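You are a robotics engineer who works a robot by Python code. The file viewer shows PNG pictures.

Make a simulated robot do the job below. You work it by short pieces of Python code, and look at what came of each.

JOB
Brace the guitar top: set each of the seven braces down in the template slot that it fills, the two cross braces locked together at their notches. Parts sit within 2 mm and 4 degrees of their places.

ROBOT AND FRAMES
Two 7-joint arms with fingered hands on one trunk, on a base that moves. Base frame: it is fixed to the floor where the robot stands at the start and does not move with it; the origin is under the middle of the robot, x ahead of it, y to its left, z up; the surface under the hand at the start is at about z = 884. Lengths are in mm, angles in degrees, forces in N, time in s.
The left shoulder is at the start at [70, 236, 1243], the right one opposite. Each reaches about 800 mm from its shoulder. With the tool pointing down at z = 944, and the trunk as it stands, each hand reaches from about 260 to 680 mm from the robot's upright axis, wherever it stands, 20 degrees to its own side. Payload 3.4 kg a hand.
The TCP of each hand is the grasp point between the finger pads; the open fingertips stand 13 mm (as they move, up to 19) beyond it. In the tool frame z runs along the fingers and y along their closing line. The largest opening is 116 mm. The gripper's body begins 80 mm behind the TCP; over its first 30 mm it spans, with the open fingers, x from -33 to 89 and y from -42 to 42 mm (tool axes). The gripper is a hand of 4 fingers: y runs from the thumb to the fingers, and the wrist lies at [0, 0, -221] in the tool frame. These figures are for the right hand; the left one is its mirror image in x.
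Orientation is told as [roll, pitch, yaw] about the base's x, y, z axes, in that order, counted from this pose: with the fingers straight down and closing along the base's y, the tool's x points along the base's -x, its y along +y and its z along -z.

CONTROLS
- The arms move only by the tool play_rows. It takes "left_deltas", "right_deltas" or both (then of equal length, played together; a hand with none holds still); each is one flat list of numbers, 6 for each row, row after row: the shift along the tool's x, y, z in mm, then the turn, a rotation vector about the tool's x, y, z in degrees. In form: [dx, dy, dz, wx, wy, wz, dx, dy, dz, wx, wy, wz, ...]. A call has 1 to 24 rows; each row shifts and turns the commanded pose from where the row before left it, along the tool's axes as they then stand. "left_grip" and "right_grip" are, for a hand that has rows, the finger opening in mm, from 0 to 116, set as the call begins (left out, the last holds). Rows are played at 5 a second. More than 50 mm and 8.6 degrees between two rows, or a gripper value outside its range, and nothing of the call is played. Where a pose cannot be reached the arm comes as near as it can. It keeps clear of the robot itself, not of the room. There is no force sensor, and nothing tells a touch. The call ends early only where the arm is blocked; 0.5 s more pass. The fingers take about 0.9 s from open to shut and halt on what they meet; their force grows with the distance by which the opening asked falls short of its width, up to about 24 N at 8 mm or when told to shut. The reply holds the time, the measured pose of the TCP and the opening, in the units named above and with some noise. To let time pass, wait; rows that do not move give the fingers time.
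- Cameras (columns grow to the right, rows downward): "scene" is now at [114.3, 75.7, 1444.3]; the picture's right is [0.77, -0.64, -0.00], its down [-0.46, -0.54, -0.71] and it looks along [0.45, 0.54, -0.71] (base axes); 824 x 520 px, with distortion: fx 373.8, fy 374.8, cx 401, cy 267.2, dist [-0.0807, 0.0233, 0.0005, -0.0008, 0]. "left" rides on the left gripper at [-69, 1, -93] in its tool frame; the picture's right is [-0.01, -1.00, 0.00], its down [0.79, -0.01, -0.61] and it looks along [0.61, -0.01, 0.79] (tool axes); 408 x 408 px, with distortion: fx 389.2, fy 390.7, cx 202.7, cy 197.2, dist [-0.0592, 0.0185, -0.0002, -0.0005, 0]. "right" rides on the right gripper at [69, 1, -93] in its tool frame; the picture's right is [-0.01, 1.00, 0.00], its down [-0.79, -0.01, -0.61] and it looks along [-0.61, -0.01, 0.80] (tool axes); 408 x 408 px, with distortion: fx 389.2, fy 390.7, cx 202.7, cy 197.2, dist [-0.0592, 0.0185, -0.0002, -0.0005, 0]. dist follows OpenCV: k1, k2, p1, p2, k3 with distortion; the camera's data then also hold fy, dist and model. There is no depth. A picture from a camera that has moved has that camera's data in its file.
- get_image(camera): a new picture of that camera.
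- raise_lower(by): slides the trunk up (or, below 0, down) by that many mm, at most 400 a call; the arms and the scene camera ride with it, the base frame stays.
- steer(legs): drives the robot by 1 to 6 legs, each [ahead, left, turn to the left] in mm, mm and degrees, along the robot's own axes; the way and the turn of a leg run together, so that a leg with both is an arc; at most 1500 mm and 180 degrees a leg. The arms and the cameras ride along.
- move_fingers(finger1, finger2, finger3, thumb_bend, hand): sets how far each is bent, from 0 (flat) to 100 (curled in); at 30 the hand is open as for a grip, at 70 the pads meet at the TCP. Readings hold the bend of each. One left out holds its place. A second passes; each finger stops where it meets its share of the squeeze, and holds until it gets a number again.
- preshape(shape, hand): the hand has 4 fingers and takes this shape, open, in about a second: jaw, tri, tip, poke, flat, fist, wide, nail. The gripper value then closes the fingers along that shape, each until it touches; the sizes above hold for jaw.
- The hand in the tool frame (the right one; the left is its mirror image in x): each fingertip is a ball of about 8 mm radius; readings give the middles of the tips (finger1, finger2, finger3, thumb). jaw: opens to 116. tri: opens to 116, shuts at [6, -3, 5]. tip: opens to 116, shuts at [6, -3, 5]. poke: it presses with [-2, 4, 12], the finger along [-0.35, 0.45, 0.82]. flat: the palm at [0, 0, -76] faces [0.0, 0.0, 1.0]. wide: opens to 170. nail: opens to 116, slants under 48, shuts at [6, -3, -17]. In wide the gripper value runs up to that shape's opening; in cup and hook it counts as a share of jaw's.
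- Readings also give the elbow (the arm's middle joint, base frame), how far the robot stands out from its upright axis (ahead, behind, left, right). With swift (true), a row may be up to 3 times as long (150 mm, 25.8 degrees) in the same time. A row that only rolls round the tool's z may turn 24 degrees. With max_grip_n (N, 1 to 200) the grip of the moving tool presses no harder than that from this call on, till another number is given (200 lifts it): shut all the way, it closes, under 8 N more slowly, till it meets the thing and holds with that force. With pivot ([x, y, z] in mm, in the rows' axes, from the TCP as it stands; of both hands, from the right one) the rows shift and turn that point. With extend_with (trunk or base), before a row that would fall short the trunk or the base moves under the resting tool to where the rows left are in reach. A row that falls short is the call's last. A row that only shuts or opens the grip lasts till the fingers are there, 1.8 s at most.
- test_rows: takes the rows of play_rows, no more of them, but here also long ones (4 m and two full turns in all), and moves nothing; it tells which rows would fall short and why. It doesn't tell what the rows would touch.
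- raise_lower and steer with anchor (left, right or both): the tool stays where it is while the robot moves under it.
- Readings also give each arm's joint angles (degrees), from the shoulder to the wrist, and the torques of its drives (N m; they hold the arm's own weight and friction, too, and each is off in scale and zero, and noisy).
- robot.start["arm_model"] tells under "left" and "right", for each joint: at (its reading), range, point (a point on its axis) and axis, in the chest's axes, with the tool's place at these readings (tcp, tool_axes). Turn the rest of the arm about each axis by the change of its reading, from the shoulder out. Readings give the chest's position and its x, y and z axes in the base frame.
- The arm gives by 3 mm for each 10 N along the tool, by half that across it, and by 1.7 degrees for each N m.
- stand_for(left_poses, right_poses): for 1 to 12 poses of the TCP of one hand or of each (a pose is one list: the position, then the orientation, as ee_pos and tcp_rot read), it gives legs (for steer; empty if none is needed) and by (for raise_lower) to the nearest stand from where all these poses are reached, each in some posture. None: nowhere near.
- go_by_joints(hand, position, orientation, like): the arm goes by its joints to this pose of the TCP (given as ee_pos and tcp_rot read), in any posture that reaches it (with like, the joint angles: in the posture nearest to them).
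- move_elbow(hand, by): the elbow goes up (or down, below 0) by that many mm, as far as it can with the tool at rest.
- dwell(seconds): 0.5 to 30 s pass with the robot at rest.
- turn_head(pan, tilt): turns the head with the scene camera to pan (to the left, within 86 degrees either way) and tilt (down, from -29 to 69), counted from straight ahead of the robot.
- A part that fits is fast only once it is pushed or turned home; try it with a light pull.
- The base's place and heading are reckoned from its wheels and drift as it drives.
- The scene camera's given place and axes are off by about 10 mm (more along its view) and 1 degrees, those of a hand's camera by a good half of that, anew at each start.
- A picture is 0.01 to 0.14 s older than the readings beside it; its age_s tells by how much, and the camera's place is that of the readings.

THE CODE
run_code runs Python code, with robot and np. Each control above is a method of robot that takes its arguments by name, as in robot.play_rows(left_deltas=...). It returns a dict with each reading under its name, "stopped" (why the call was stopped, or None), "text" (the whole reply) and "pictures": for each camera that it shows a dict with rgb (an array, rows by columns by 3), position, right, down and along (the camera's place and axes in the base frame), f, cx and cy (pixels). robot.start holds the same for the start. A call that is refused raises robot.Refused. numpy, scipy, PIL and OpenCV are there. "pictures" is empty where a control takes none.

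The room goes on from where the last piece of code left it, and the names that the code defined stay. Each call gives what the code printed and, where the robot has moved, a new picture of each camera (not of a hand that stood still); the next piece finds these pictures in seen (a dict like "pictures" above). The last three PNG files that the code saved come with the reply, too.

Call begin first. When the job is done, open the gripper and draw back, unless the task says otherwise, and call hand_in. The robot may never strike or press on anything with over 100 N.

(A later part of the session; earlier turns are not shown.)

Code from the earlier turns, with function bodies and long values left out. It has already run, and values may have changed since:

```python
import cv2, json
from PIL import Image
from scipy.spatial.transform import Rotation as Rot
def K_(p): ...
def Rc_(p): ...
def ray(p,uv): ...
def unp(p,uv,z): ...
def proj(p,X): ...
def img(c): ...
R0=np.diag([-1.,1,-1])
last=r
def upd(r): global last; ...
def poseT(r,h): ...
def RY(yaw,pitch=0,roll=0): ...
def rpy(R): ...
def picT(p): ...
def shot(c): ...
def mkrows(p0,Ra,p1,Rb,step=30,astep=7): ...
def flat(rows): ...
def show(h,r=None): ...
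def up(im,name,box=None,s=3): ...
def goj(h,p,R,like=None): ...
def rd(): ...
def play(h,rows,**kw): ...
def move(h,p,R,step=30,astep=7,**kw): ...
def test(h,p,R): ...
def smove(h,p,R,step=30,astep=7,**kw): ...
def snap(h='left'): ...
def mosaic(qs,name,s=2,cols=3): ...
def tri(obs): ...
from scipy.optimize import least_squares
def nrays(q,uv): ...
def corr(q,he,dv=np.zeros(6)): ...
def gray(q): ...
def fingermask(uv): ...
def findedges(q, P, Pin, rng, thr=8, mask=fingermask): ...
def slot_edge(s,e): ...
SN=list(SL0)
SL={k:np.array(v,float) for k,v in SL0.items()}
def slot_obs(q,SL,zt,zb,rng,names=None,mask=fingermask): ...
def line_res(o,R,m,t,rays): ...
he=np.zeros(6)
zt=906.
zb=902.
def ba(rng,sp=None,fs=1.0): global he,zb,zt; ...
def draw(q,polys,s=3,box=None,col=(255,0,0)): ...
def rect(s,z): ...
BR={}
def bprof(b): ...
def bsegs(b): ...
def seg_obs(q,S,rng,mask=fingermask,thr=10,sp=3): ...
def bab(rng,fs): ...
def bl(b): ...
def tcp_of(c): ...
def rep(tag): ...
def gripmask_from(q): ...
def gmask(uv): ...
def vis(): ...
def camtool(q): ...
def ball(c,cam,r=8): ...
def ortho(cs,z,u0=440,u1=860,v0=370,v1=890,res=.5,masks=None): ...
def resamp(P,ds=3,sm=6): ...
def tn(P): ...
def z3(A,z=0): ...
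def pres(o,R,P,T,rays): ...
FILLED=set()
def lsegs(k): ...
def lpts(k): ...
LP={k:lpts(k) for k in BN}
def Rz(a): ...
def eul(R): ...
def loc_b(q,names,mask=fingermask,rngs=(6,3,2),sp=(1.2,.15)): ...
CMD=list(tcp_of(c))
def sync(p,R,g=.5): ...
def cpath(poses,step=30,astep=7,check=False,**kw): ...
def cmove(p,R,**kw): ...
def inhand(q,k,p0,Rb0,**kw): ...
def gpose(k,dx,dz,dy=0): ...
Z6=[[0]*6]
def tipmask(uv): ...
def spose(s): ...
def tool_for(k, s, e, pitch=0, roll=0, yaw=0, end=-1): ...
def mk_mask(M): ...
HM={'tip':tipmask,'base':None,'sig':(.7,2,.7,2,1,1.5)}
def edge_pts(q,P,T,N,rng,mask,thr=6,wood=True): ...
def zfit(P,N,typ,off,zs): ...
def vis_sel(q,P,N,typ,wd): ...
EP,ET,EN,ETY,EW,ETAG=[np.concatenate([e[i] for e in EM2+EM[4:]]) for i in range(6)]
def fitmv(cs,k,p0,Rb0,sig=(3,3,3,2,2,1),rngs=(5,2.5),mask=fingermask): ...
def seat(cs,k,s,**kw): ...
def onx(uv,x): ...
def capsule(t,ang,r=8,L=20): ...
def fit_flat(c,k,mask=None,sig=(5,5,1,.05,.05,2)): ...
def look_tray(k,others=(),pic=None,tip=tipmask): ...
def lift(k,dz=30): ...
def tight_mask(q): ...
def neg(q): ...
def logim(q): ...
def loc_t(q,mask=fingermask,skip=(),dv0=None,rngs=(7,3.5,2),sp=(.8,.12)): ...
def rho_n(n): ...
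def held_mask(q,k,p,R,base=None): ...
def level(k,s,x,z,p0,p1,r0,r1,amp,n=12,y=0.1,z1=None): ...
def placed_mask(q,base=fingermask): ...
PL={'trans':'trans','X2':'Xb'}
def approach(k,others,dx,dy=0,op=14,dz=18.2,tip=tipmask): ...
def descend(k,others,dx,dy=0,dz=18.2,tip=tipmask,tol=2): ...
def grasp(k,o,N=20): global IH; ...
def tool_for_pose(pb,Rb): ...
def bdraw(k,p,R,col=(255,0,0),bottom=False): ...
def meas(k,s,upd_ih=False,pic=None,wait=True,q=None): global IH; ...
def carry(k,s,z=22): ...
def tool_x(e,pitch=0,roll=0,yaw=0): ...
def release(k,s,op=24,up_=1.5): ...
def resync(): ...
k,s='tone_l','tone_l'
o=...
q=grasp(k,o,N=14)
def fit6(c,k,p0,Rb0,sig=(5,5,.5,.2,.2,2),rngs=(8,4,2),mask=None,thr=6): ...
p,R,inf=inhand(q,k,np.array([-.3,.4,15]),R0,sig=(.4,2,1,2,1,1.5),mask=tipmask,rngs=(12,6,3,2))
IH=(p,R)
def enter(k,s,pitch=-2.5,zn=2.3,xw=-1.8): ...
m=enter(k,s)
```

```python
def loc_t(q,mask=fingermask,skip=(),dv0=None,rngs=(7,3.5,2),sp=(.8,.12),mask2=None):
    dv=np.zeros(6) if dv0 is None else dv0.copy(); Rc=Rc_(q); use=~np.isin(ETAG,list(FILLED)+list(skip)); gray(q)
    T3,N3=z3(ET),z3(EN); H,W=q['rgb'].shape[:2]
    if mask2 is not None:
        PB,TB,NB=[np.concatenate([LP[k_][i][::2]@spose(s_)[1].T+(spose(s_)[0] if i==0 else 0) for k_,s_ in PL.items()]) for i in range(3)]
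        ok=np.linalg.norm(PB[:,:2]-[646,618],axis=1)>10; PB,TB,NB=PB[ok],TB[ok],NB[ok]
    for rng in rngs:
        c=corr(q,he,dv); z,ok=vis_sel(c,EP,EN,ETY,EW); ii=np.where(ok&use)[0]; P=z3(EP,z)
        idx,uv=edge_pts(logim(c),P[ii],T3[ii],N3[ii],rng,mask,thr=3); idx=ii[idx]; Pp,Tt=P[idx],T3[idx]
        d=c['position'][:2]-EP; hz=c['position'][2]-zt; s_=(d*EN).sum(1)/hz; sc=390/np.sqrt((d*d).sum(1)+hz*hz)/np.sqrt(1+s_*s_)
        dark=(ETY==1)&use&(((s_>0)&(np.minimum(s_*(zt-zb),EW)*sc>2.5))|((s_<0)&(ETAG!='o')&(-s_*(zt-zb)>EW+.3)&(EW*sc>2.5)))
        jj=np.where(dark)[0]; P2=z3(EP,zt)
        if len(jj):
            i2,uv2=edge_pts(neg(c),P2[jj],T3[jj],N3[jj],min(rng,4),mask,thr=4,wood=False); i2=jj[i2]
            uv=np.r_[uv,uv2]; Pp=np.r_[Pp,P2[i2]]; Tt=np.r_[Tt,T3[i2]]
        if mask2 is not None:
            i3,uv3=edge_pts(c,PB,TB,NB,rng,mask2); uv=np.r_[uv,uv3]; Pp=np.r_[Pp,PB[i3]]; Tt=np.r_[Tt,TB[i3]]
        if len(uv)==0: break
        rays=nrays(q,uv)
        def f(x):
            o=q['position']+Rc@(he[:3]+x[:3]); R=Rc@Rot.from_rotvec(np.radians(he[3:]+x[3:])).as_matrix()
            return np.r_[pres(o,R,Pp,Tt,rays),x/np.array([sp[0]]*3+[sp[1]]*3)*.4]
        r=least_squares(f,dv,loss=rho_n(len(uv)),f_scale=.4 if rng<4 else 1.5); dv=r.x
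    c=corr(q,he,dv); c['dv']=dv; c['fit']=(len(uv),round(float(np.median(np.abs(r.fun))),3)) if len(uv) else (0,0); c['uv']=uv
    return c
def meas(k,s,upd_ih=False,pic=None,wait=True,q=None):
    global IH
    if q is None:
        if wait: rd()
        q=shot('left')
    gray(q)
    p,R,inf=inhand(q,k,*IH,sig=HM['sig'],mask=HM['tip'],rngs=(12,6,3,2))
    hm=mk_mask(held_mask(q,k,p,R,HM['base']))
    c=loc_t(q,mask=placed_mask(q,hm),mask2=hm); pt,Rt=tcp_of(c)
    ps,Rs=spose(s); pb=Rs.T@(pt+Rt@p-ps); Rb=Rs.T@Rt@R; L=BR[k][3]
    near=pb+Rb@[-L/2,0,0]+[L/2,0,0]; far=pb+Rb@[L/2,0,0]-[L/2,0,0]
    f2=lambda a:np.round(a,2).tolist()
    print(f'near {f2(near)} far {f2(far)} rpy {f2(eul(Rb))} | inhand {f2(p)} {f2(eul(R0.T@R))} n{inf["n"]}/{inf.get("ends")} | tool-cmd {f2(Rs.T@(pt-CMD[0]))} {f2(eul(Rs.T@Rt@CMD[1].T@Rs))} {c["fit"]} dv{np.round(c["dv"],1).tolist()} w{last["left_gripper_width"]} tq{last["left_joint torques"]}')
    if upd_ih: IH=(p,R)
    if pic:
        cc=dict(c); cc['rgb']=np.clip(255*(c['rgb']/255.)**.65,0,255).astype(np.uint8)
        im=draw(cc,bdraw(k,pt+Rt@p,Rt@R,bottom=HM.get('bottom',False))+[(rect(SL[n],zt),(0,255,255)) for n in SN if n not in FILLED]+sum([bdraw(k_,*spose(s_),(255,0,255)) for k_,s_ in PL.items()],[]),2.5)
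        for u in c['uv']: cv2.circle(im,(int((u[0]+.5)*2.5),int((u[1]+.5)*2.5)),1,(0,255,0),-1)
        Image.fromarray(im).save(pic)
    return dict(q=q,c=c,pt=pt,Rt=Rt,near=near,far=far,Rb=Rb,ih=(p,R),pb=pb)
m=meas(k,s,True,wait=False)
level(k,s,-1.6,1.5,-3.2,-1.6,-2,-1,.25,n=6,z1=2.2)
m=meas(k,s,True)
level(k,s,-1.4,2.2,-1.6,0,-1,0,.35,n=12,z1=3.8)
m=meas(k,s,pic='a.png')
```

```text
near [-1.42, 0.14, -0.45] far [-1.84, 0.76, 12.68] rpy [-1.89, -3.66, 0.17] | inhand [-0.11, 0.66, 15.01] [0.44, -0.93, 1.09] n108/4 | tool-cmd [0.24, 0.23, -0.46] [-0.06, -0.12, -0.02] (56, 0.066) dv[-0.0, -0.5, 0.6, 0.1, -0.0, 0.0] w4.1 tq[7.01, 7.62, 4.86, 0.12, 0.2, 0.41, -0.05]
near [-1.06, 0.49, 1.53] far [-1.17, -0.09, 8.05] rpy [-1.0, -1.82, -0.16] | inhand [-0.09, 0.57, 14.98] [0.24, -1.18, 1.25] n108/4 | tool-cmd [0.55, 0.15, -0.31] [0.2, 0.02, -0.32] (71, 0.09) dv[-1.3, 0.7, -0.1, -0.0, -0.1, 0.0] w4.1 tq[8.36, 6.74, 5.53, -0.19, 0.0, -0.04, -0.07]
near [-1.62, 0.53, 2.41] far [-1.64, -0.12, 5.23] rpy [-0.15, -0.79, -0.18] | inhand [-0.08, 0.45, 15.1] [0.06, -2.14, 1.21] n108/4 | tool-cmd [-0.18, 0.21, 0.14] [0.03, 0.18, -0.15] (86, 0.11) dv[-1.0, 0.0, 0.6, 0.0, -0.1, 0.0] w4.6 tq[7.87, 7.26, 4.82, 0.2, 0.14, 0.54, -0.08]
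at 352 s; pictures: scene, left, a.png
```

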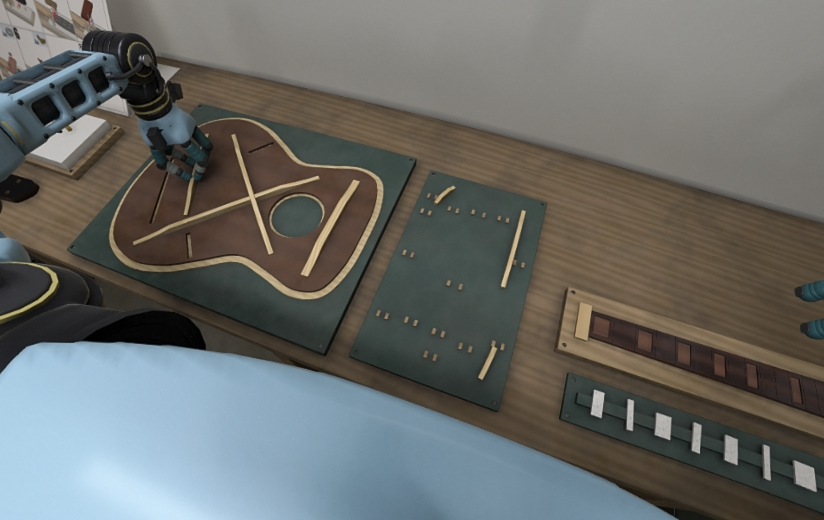

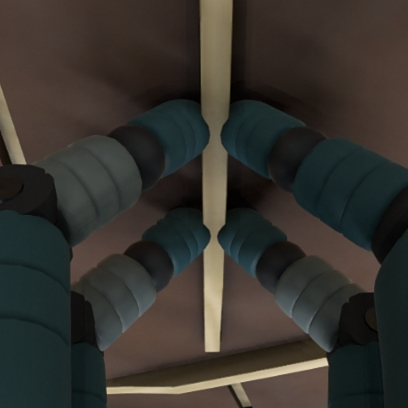

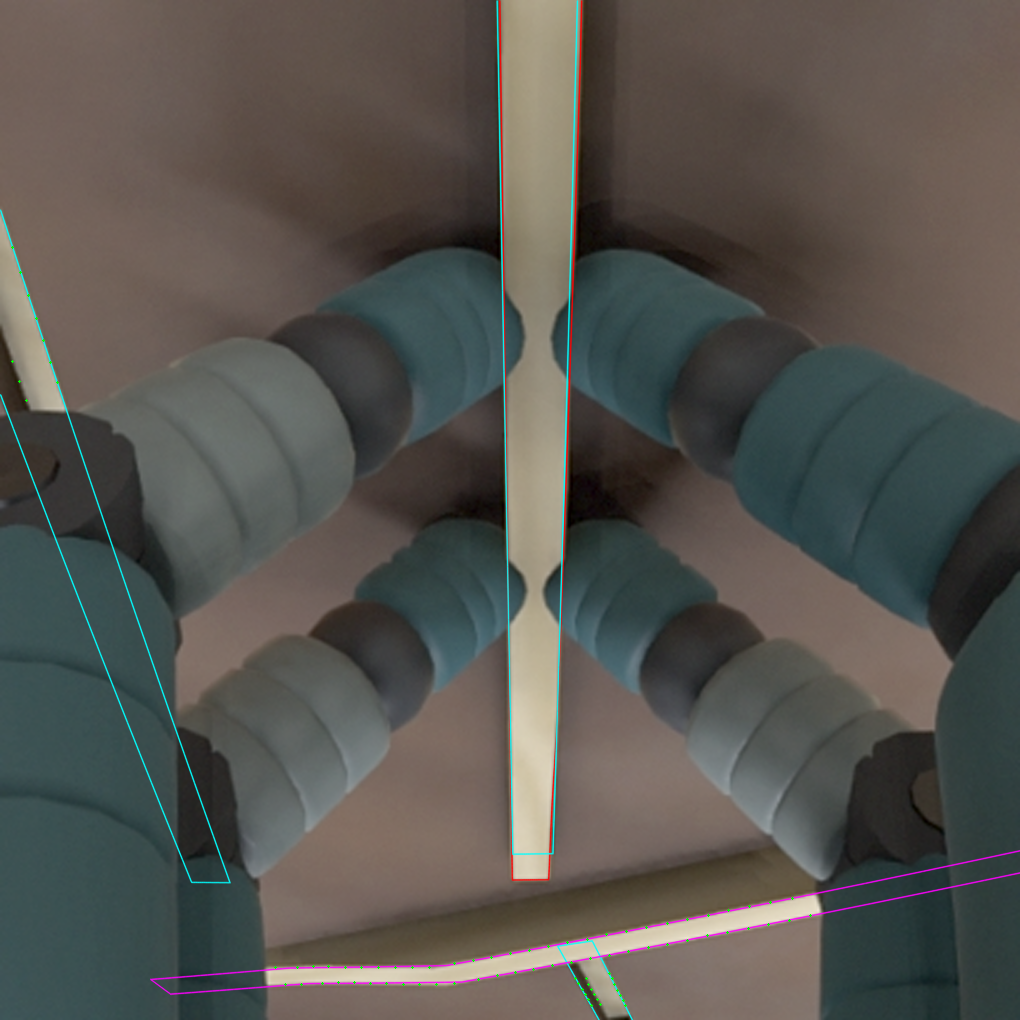

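```python
cmove(CMD[0]+spose(s)[1]@[.6,0,0],CMD[1])
m=release(k,s,up_=.3)
```

```text
near [-2.41, 0.07, -1.02] far [-2.42, 0.1, 1.37] rpy [0.13, -0.67, 0.01] | inhand [0.57, -0.45, 19.04] [0.33, -2.17, 1.45] n104/4 | tool-cmd [-0.75, 0.99, 0.11] [0.04, 0.32, -0.2] (88, 0.137) dv[-0.5, -0.4, 0.7, 0.0, -0.1, -0.1] w26.2 tq[8.77, 6.77, 5.37, 0.01, 0.01, -0.1, -0.05]
at 355 s; pictures: scene, left, a.png
```

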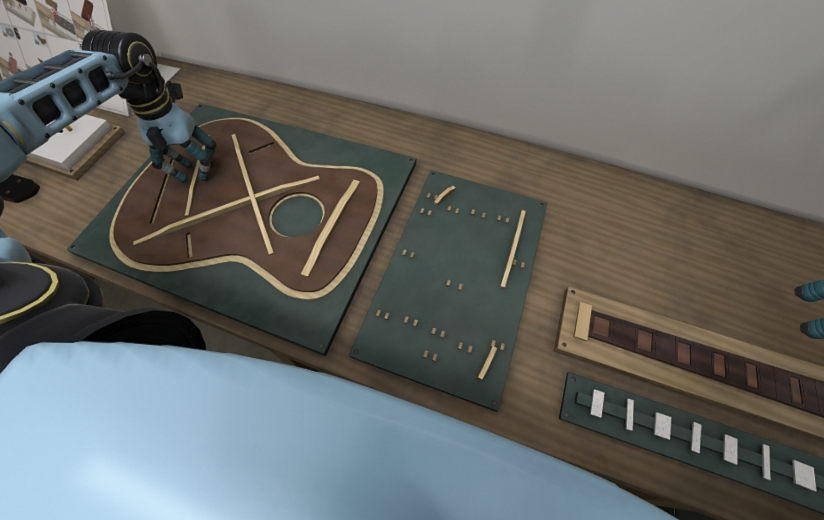

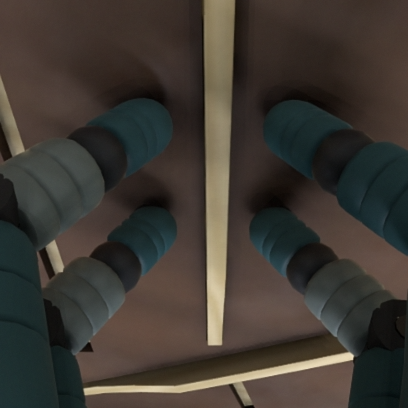

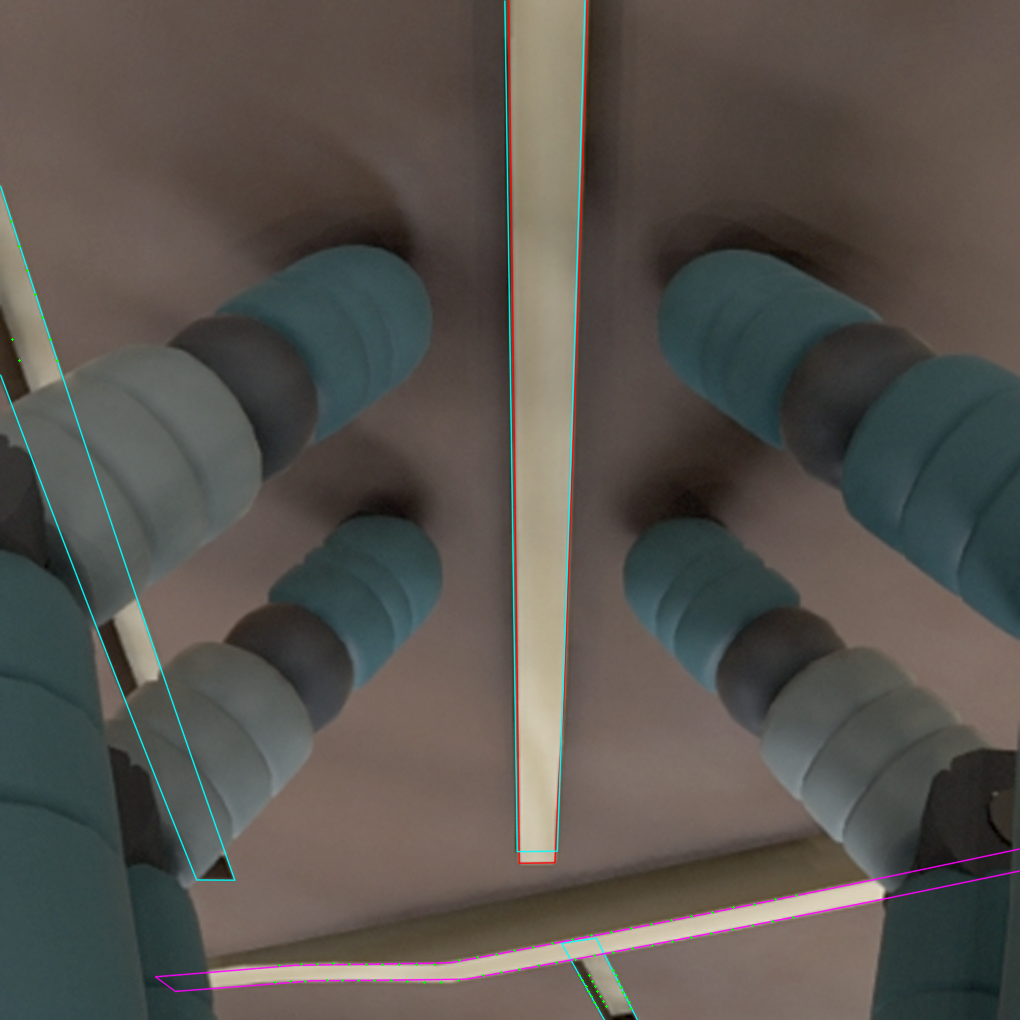

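```python
FILLED.add('tone_l'); PL['tone_l']='tone_l'
cmove(CMD[0]+[0,0,30],CMD[1],step=6)
cmove(CMD[0]+[0,0,50],RY(24),step=15); resync()
k,s='tone_s','tone_s'
cmove([700,220,1000],RY(0),check=True); resync()
o=approach(k,[],4,op=16)
```

```text
resync [-2.6 -1.6  0.6] [0.03, 0.32, -0.41]
resync [ 1.2 -1.2  0.4] [0.14, -0.24, 0.12]
tone_s tool rel brace [5.37, 0.65, 70.68] rpy [0.19, -0.03, 0.15] {'n': 50, 'ends': 0, 'med': 0.072, 'x': [1.12, -0.67, 0.58, -0.0, -0.0, 0.1]} None 15.6
tone_s tool rel brace [3.31, 0.96, 32.7] rpy [-0.15, 0.01, 0.08] {'n': 76, 'ends': 4, 'med': 0.12, 'x': [2.0, -0.78, 0.71, -0.0, -0.0, 0.15]} None 15.6
at 369 s; pictures: scene, left, a.png
```

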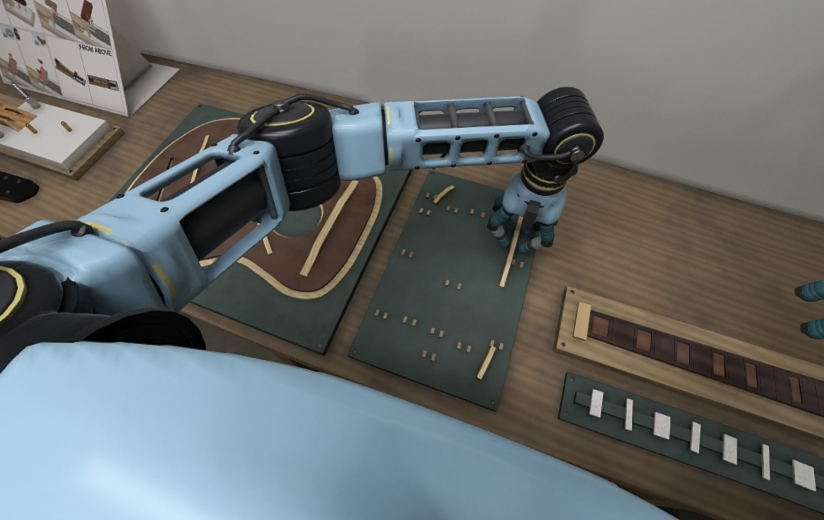

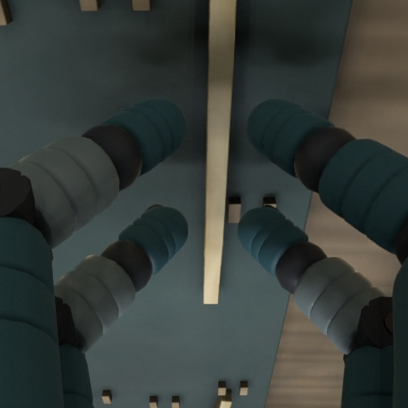

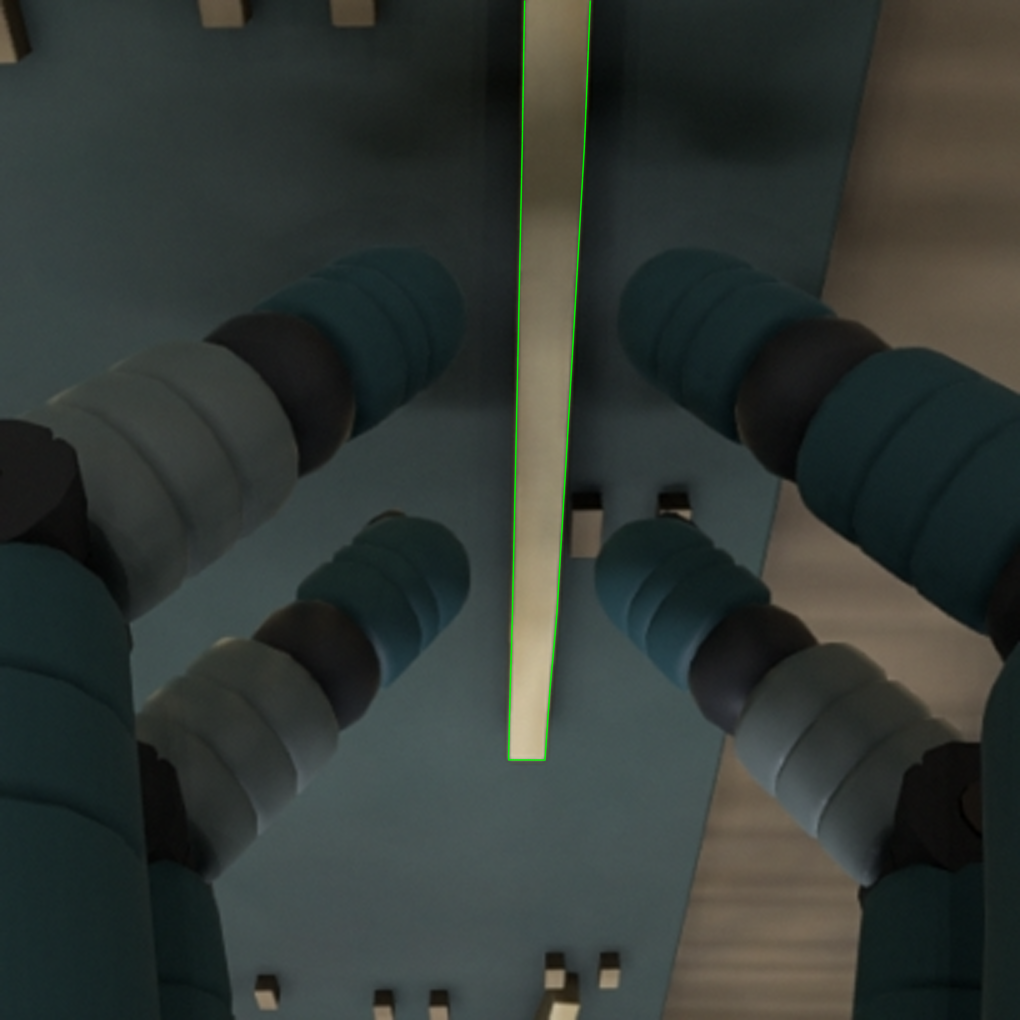

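```python
o=descend(k,[],5,dz=15.6)
if abs(o['rel'][2]-15.6)>.7:
    cmove(CMD[0]+[0,0,15.6-o['rel'][2]],CMD[1]); o=look_tray(k,[])
q=grasp(k,o,N=14)
assert last['left_gripper_width']>3
m=carry(k,s,24)
cmove(*tool_for(k,s,[4,-1.2,9],pitch=-3,roll=-5),step=4,astep=2)
m=meas(k,s,True,'a.png'); sync(m['pt'],m['Rt'],.5); show('left')
```

```text
tone_s tool rel brace [5.66, 0.21, 23.65] rpy [-0.05, 0.17, -0.3] {'n': 86, 'ends': 4, 'med': 0.144, 'x': [0.69, 0.15, 0.16, -0.0, -0.0, 0.12]} None 15.6
tone_s tool rel brace [5.82, 0.38, 15.64] rpy [0.05, 0.15, -0.29] {'n': 91, 'ends': 4, 'med': 0.11, 'x': [0.79, -0.04, 0.53, -0.0, -0.0, 0.02]} None 15.6
before [ 5.8 -0.4 15.7] [-0.1 -0.1  0.3]
3.5 [[-19.2, 9.2, 3.8], [18.9, 8.5, 4.5], [19.0, -7.7, 3.9], [-18.6, -7.3, 4.2]]
lifted [ 5.8  0.7 14.7] [-0.7 -0.2  0. ] {'n': 93, 'ends': 4, 'med': 0.084, 'x': [-0.07, 1.15, -0.07, -0.63, -0.01, -0.24]} 3.5
near [2.25, 3.48, 22.73] far [2.25, 2.25, 23.7] rpy [1.57, -0.34, -0.43] | inhand [5.84, 0.7, 14.43] [0.65, -0.6, -0.63] n89/1 | tool-cmd [-0.73, 2.86, -1.09] [0.24, 0.09, 0.25] (44, 0.217) dv[-0.4, -0.6, 0.3, -0.0, 0.0, -0.1] w4.1 tq[7.17, 8.02, 5.57, -0.37, -0.01, -0.11, -0.05]
near [3.47, -0.95, 9.5] far [3.26, -0.7, 17.58] rpy [-4.6, -2.86, 0.09] | inhand [5.85, 0.75, 14.55] [1.07, -0.36, -0.65] n93/4 | tool-cmd [-0.55, 0.36, 0.44] [-0.03, -0.1, 0.13] (57, 0.261) dv[-0.5, -0.3, 0.9, -0.0, -0.1, -0.1] w4.1 tq[6.71, 8.39, 5.49, -0.68, 0.1, -0.15, -0.06]
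left p [618.2 807.4 929.3] rpy [-5.9, -2.4, 24.3] w 4.1 J [51.6, 90.2, -69.0, 72.6, -78.6, 70.4, -85.9]
at 392 s; pictures: scene, left, a.png
```

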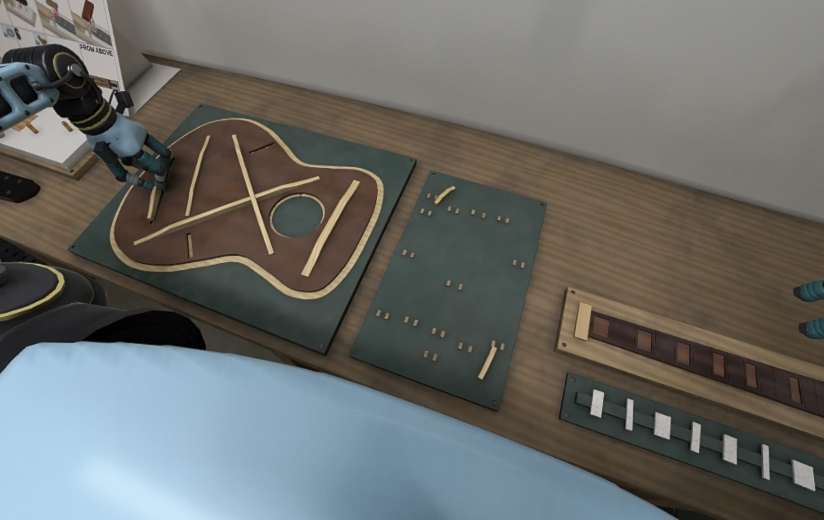

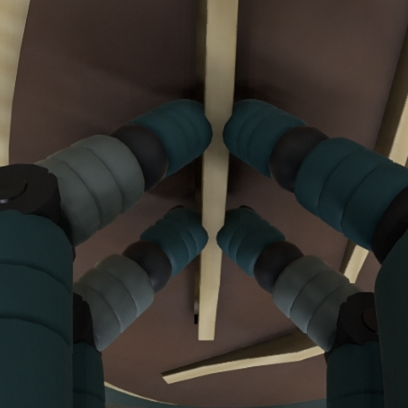

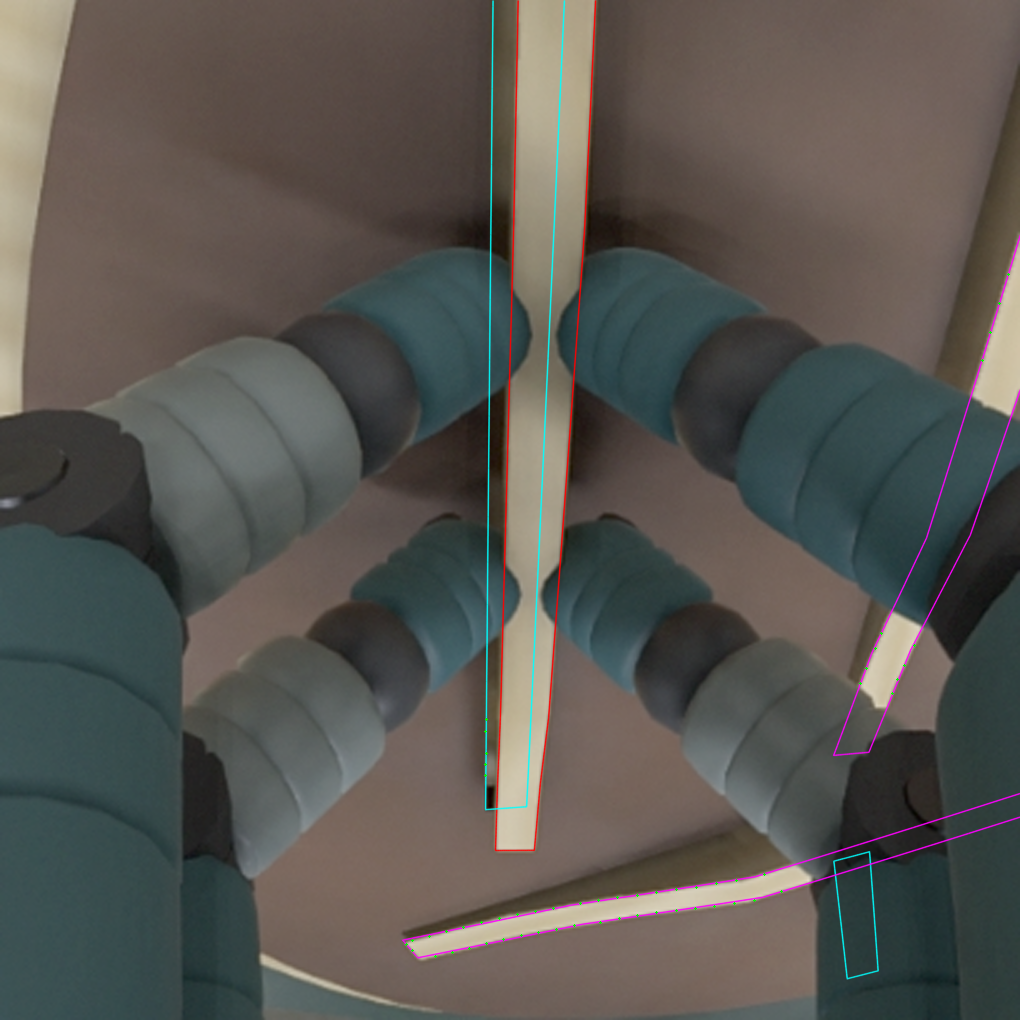

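```python
m=enter(k,s,pitch=-3,zn=2.4,xw=-2)
if m['near'][2]<3.5 and m['near'][0]<.5:
    IH=m['ih']
    level(k,s,-1.8,2,-3,-1.6,-2,-1,.3,n=6,z1=2.6)
    m=meas(k,s,True)
    level(k,s,-1.4,2.6,-1.6,0,-1,0,.4,n=12,z1=4)
    m=meas(k,s,pic='a.png')
```

```text
near [4.1, 0.31, 2.66] far [3.93, 1.15, 10.15] rpy [-4.26, -2.65, 0.3] | inhand [5.86, 0.77, 14.32] [1.1, -0.2, -0.44] n92/4 | tool-cmd [0.19, -0.13, -0.48] [-0.28, 0.17, 0.08] (48, 0.325) dv[-0.8, -0.0, 0.7, -0.0, -0.1, -0.1] w4.1 tq[6.57, 8.79, 5.17, -1.05, -0.08, -0.16, -0.09]
near [-1.44, -0.38, 0.62] far [-1.68, -0.39, 9.34] rpy [-1.33, -3.08, -0.01] | inhand [5.84, 0.99, 14.64] [1.73, -0.48, -0.74] n93/4 | tool-cmd [0.54, -0.81, -1.56] [0.01, 0.04, 0.08] (47, 0.248) dv[-0.5, -0.1, 0.1, -0.0, -0.1, -0.1] w4.1 tq[5.99, 7.35, 4.81, -0.14, 0.47, 0.41, -0.07]
near [-1.3, -0.46, 0.74] far [-1.45, -0.32, 7.78] rpy [-2.07, -2.49, 0.05] | inhand [5.82, 0.98, 14.56] [0.75, -1.24, -0.62] n90/4 | tool-cmd [0.41, -0.48, -0.67] [-0.09, -0.14, -0.11] (48, 0.312) dv[-0.7, 0.0, 0.4, -0.0, -0.1, -0.1] w4.1 tq[5.36, 7.28, 4.1, -0.15, 0.29, 0.58, -0.04]
near [-1.94, -0.5, 1.38] far [-2.0, -0.39, 5.9] rpy [0.47, -1.6, 0.04] | inhand [5.79, 0.94, 14.69] [1.31, -2.51, -0.62] n92/4 | tool-cmd [-0.68, -0.48, -0.2] [-0.09, -0.33, 0.02] (46, 0.246) dv[-1.3, 0.2, -0.1, -0.0, -0.1, -0.1] w3.9 tq[5.25, 7.01, 3.77, 0.09, 0.39, 0.63, -0.12]
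at 402 s; pictures: scene, left, a.png
```

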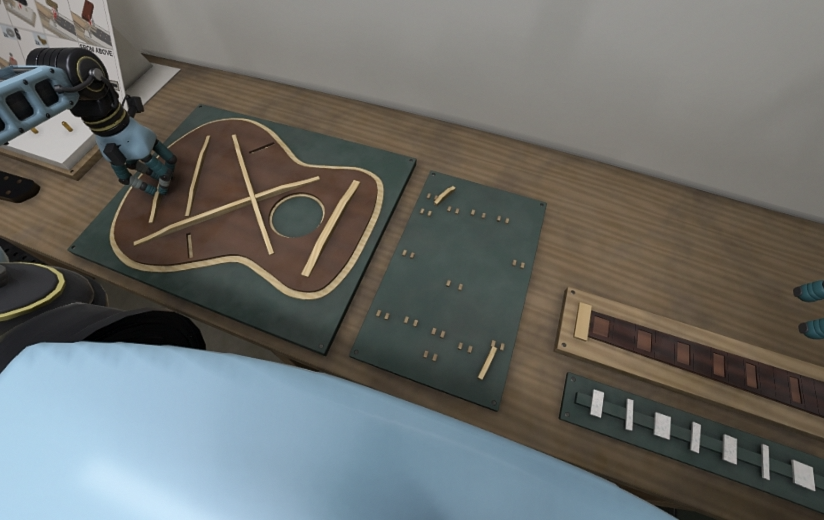

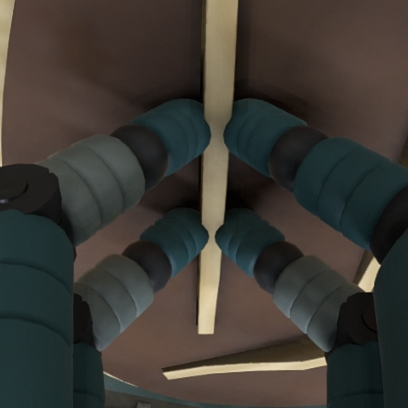

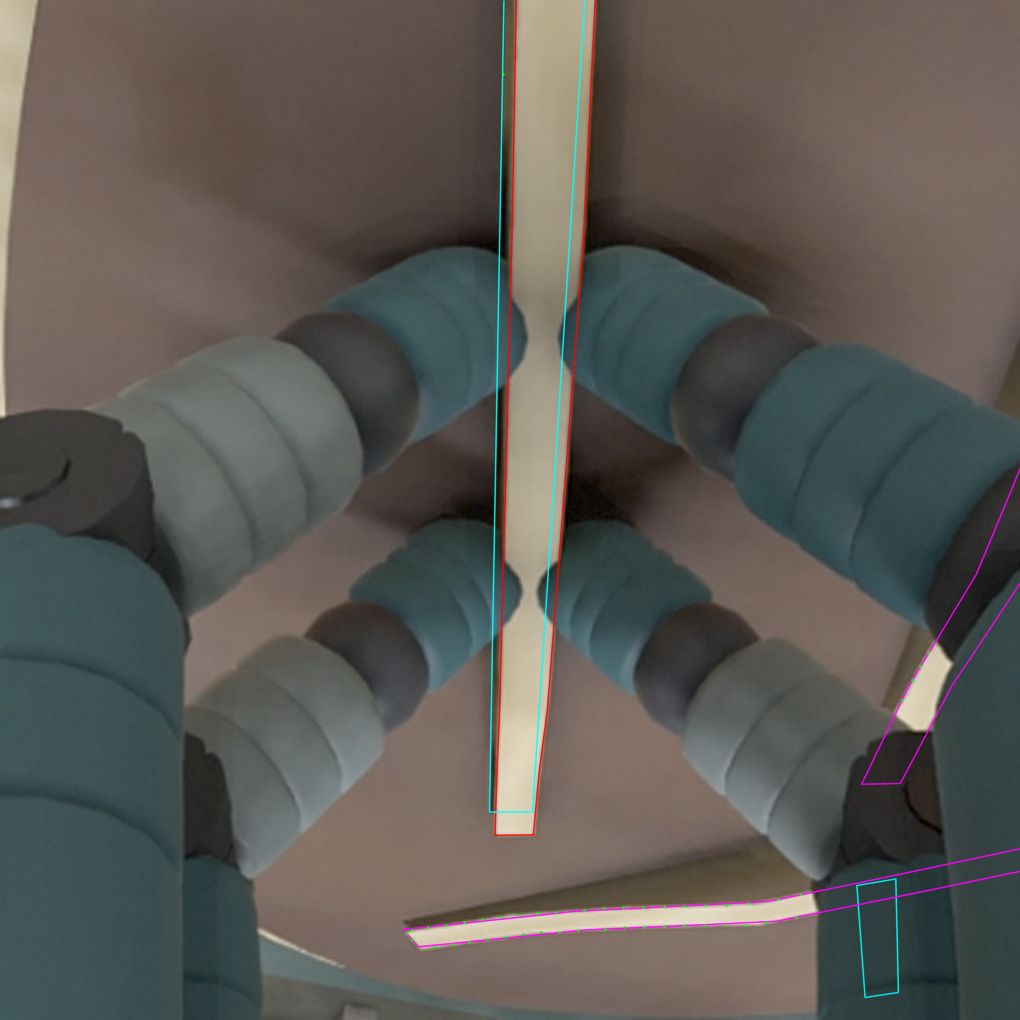

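```python
cmove(CMD[0]+spose(s)[1]@[1.2,.3,0],CMD[1],step=.5)
m=meas(k,s)
m=release(k,s,up_=.2)
```

```text
near [-1.92, -0.57, 2.01] far [-1.95, -0.65, 5.35] rpy [0.46, -1.18, -0.03] | inhand [5.8, 0.93, 14.61] [1.25, -2.25, -0.62] n92/4 | tool-cmd [-1.8, -0.95, -0.26] [-0.04, -0.18, -0.04] (45, 0.279) dv[-1.0, 0.2, 0.1, -0.1, -0.1, -0.1] w4.1 tq[6.31, 6.58, 4.46, -0.37, 0.26, 0.21, -0.12]
near [-1.46, -0.17, -0.18] far [-1.47, 0.02, 1.91] rpy [0.03, -0.74, 0.07] | inhand [5.72, 2.19, 18.2] [0.85, -1.9, -0.45] n88/4 | tool-cmd [-1.31, -1.62, 0.33] [-0.07, -0.08, -0.11] (45, 0.28) dv[-0.2, -0.4, 0.9, 0.0, -0.0, -0.1] w23.9 tq[5.82, 8.29, 4.29, -0.9, -0.16, -0.03, -0.01]
at 406 s; pictures: scene, left, a.png
```

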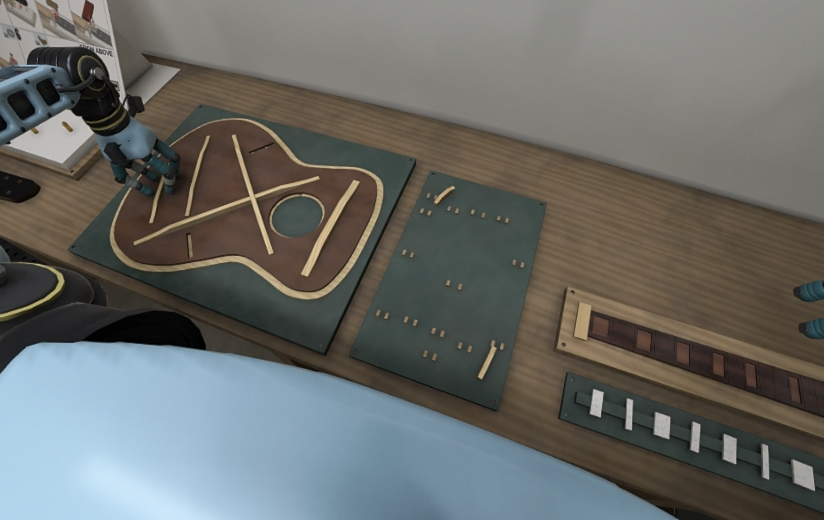

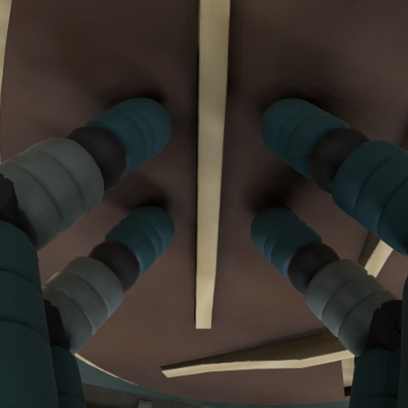

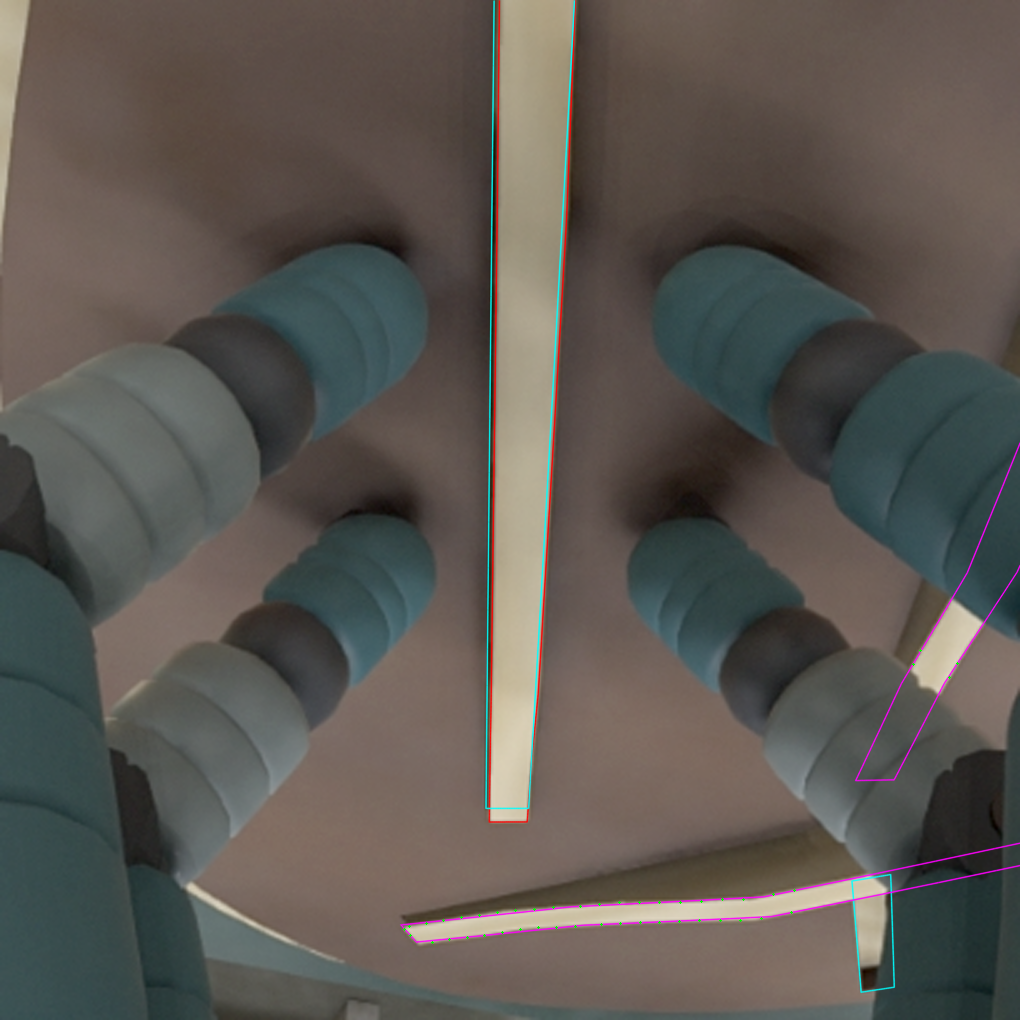

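```python
FILLED.add('tone_s'); PL['tone_s']='tone_s'
cmove(CMD[0]+[0,0,30],CMD[1],step=6)
cmove(CMD[0]+[0,0,50],RY(24),step=15,left_grip=116); resync()
qs=[]
for p,R in [([630,790,1010],RY(-55)),([700,760,1010],RY(-60)),([690,790,1020],RY(24,-25)),([640,790,1010],RY(100))]:
    cmove(p,R,check=True); qs.append(snap())
cs=[loc_t(x,placed_mask(x)) for x in qs]
for k_,s_ in PL.items():
    if k_!='trans': seat(cs,k_,s_)
mosaic([draw(c,sum([bdraw(k_,*spose(s_)) for k_,s_ in PL.items()],[]),2) for c in cs],'a.png',1,2)
cmove([640,620,1010],RY(0),check=True); resync()
for sh in('tri','tip'):
    r=upd(robot.preshape(shape=sh,hand='left')); print(sh,r['left_fingertips'])
    play('left',Z6*6,left_grip=14); print(last['left_fingertips'],last['left_gripper_width'])
    globals()['q_'+sh]=shot('left')
mosaic([q_tri,q_tip],'b.png',2,2)
```

```text
resync [ 1.9 -1.5 -2.3] [-0.19, 0.11, -0.07]
X2 in Xb near [-1.68, 2.68, 3.46] far [-1.69, 1.55, 2.53] rpy [0.24, 0.15, -0.19] (367, 0.096) [(39, 0.073), (5, 0.038), (3, 0.023), (142, 0.096)]
X1 in Xa near [-0.33, -1.14, -0.22] far [-0.33, -0.31, 0.16] rpy [-0.73, -0.07, 0.15] (398, 0.084) [(39, 0.073), (5, 0.038), (3, 0.023), (142, 0.096)]
tone_l in tone_l near [-0.59, -0.48, -0.05] far [-0.59, -0.34, 0.24] rpy [-0.7, -0.08, 0.04] (605, 0.207) [(39, 0.073), (5, 0.038), (3, 0.023), (142, 0.096)]
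tone_s in tone_s near [-0.86, -0.1, 0.11] far [-0.86, -0.04, 0.03] rpy [0.13, 0.03, 0.02] (618, 0.439) [(39, 0.073), (5, 0.038), (3, 0.023), (142, 0.096)]
resync [-0.5 -1.1  1.7] [0.02, 0.05, -0.05]
tri [[-18.6, 66.0, 5.6], [18.7, 66.5, 5.0], [19.2, -65.8, 5.0], [-19.5, -65.4, 4.7]]
[[-19.4, 15.6, 5.5], [18.4, 14.6, 4.9], [19.2, -15.5, 5.6], [-19.4, -14.5, 5.1]] 13.4
tip [[-19.4, 64.0, 4.4], [18.7, 63.0, 5.3], [19.3, -64.7, 5.9], [-18.5, -65.8, 5.2]]
[[-19.1, 14.6, 4.5], [17.8, 15.0, 4.6], [18.6, -14.7, 5.4], [-19.0, -15.0, 4.6]] 12.3
at 434 s; pictures: scene, left, a.png, b.png
```

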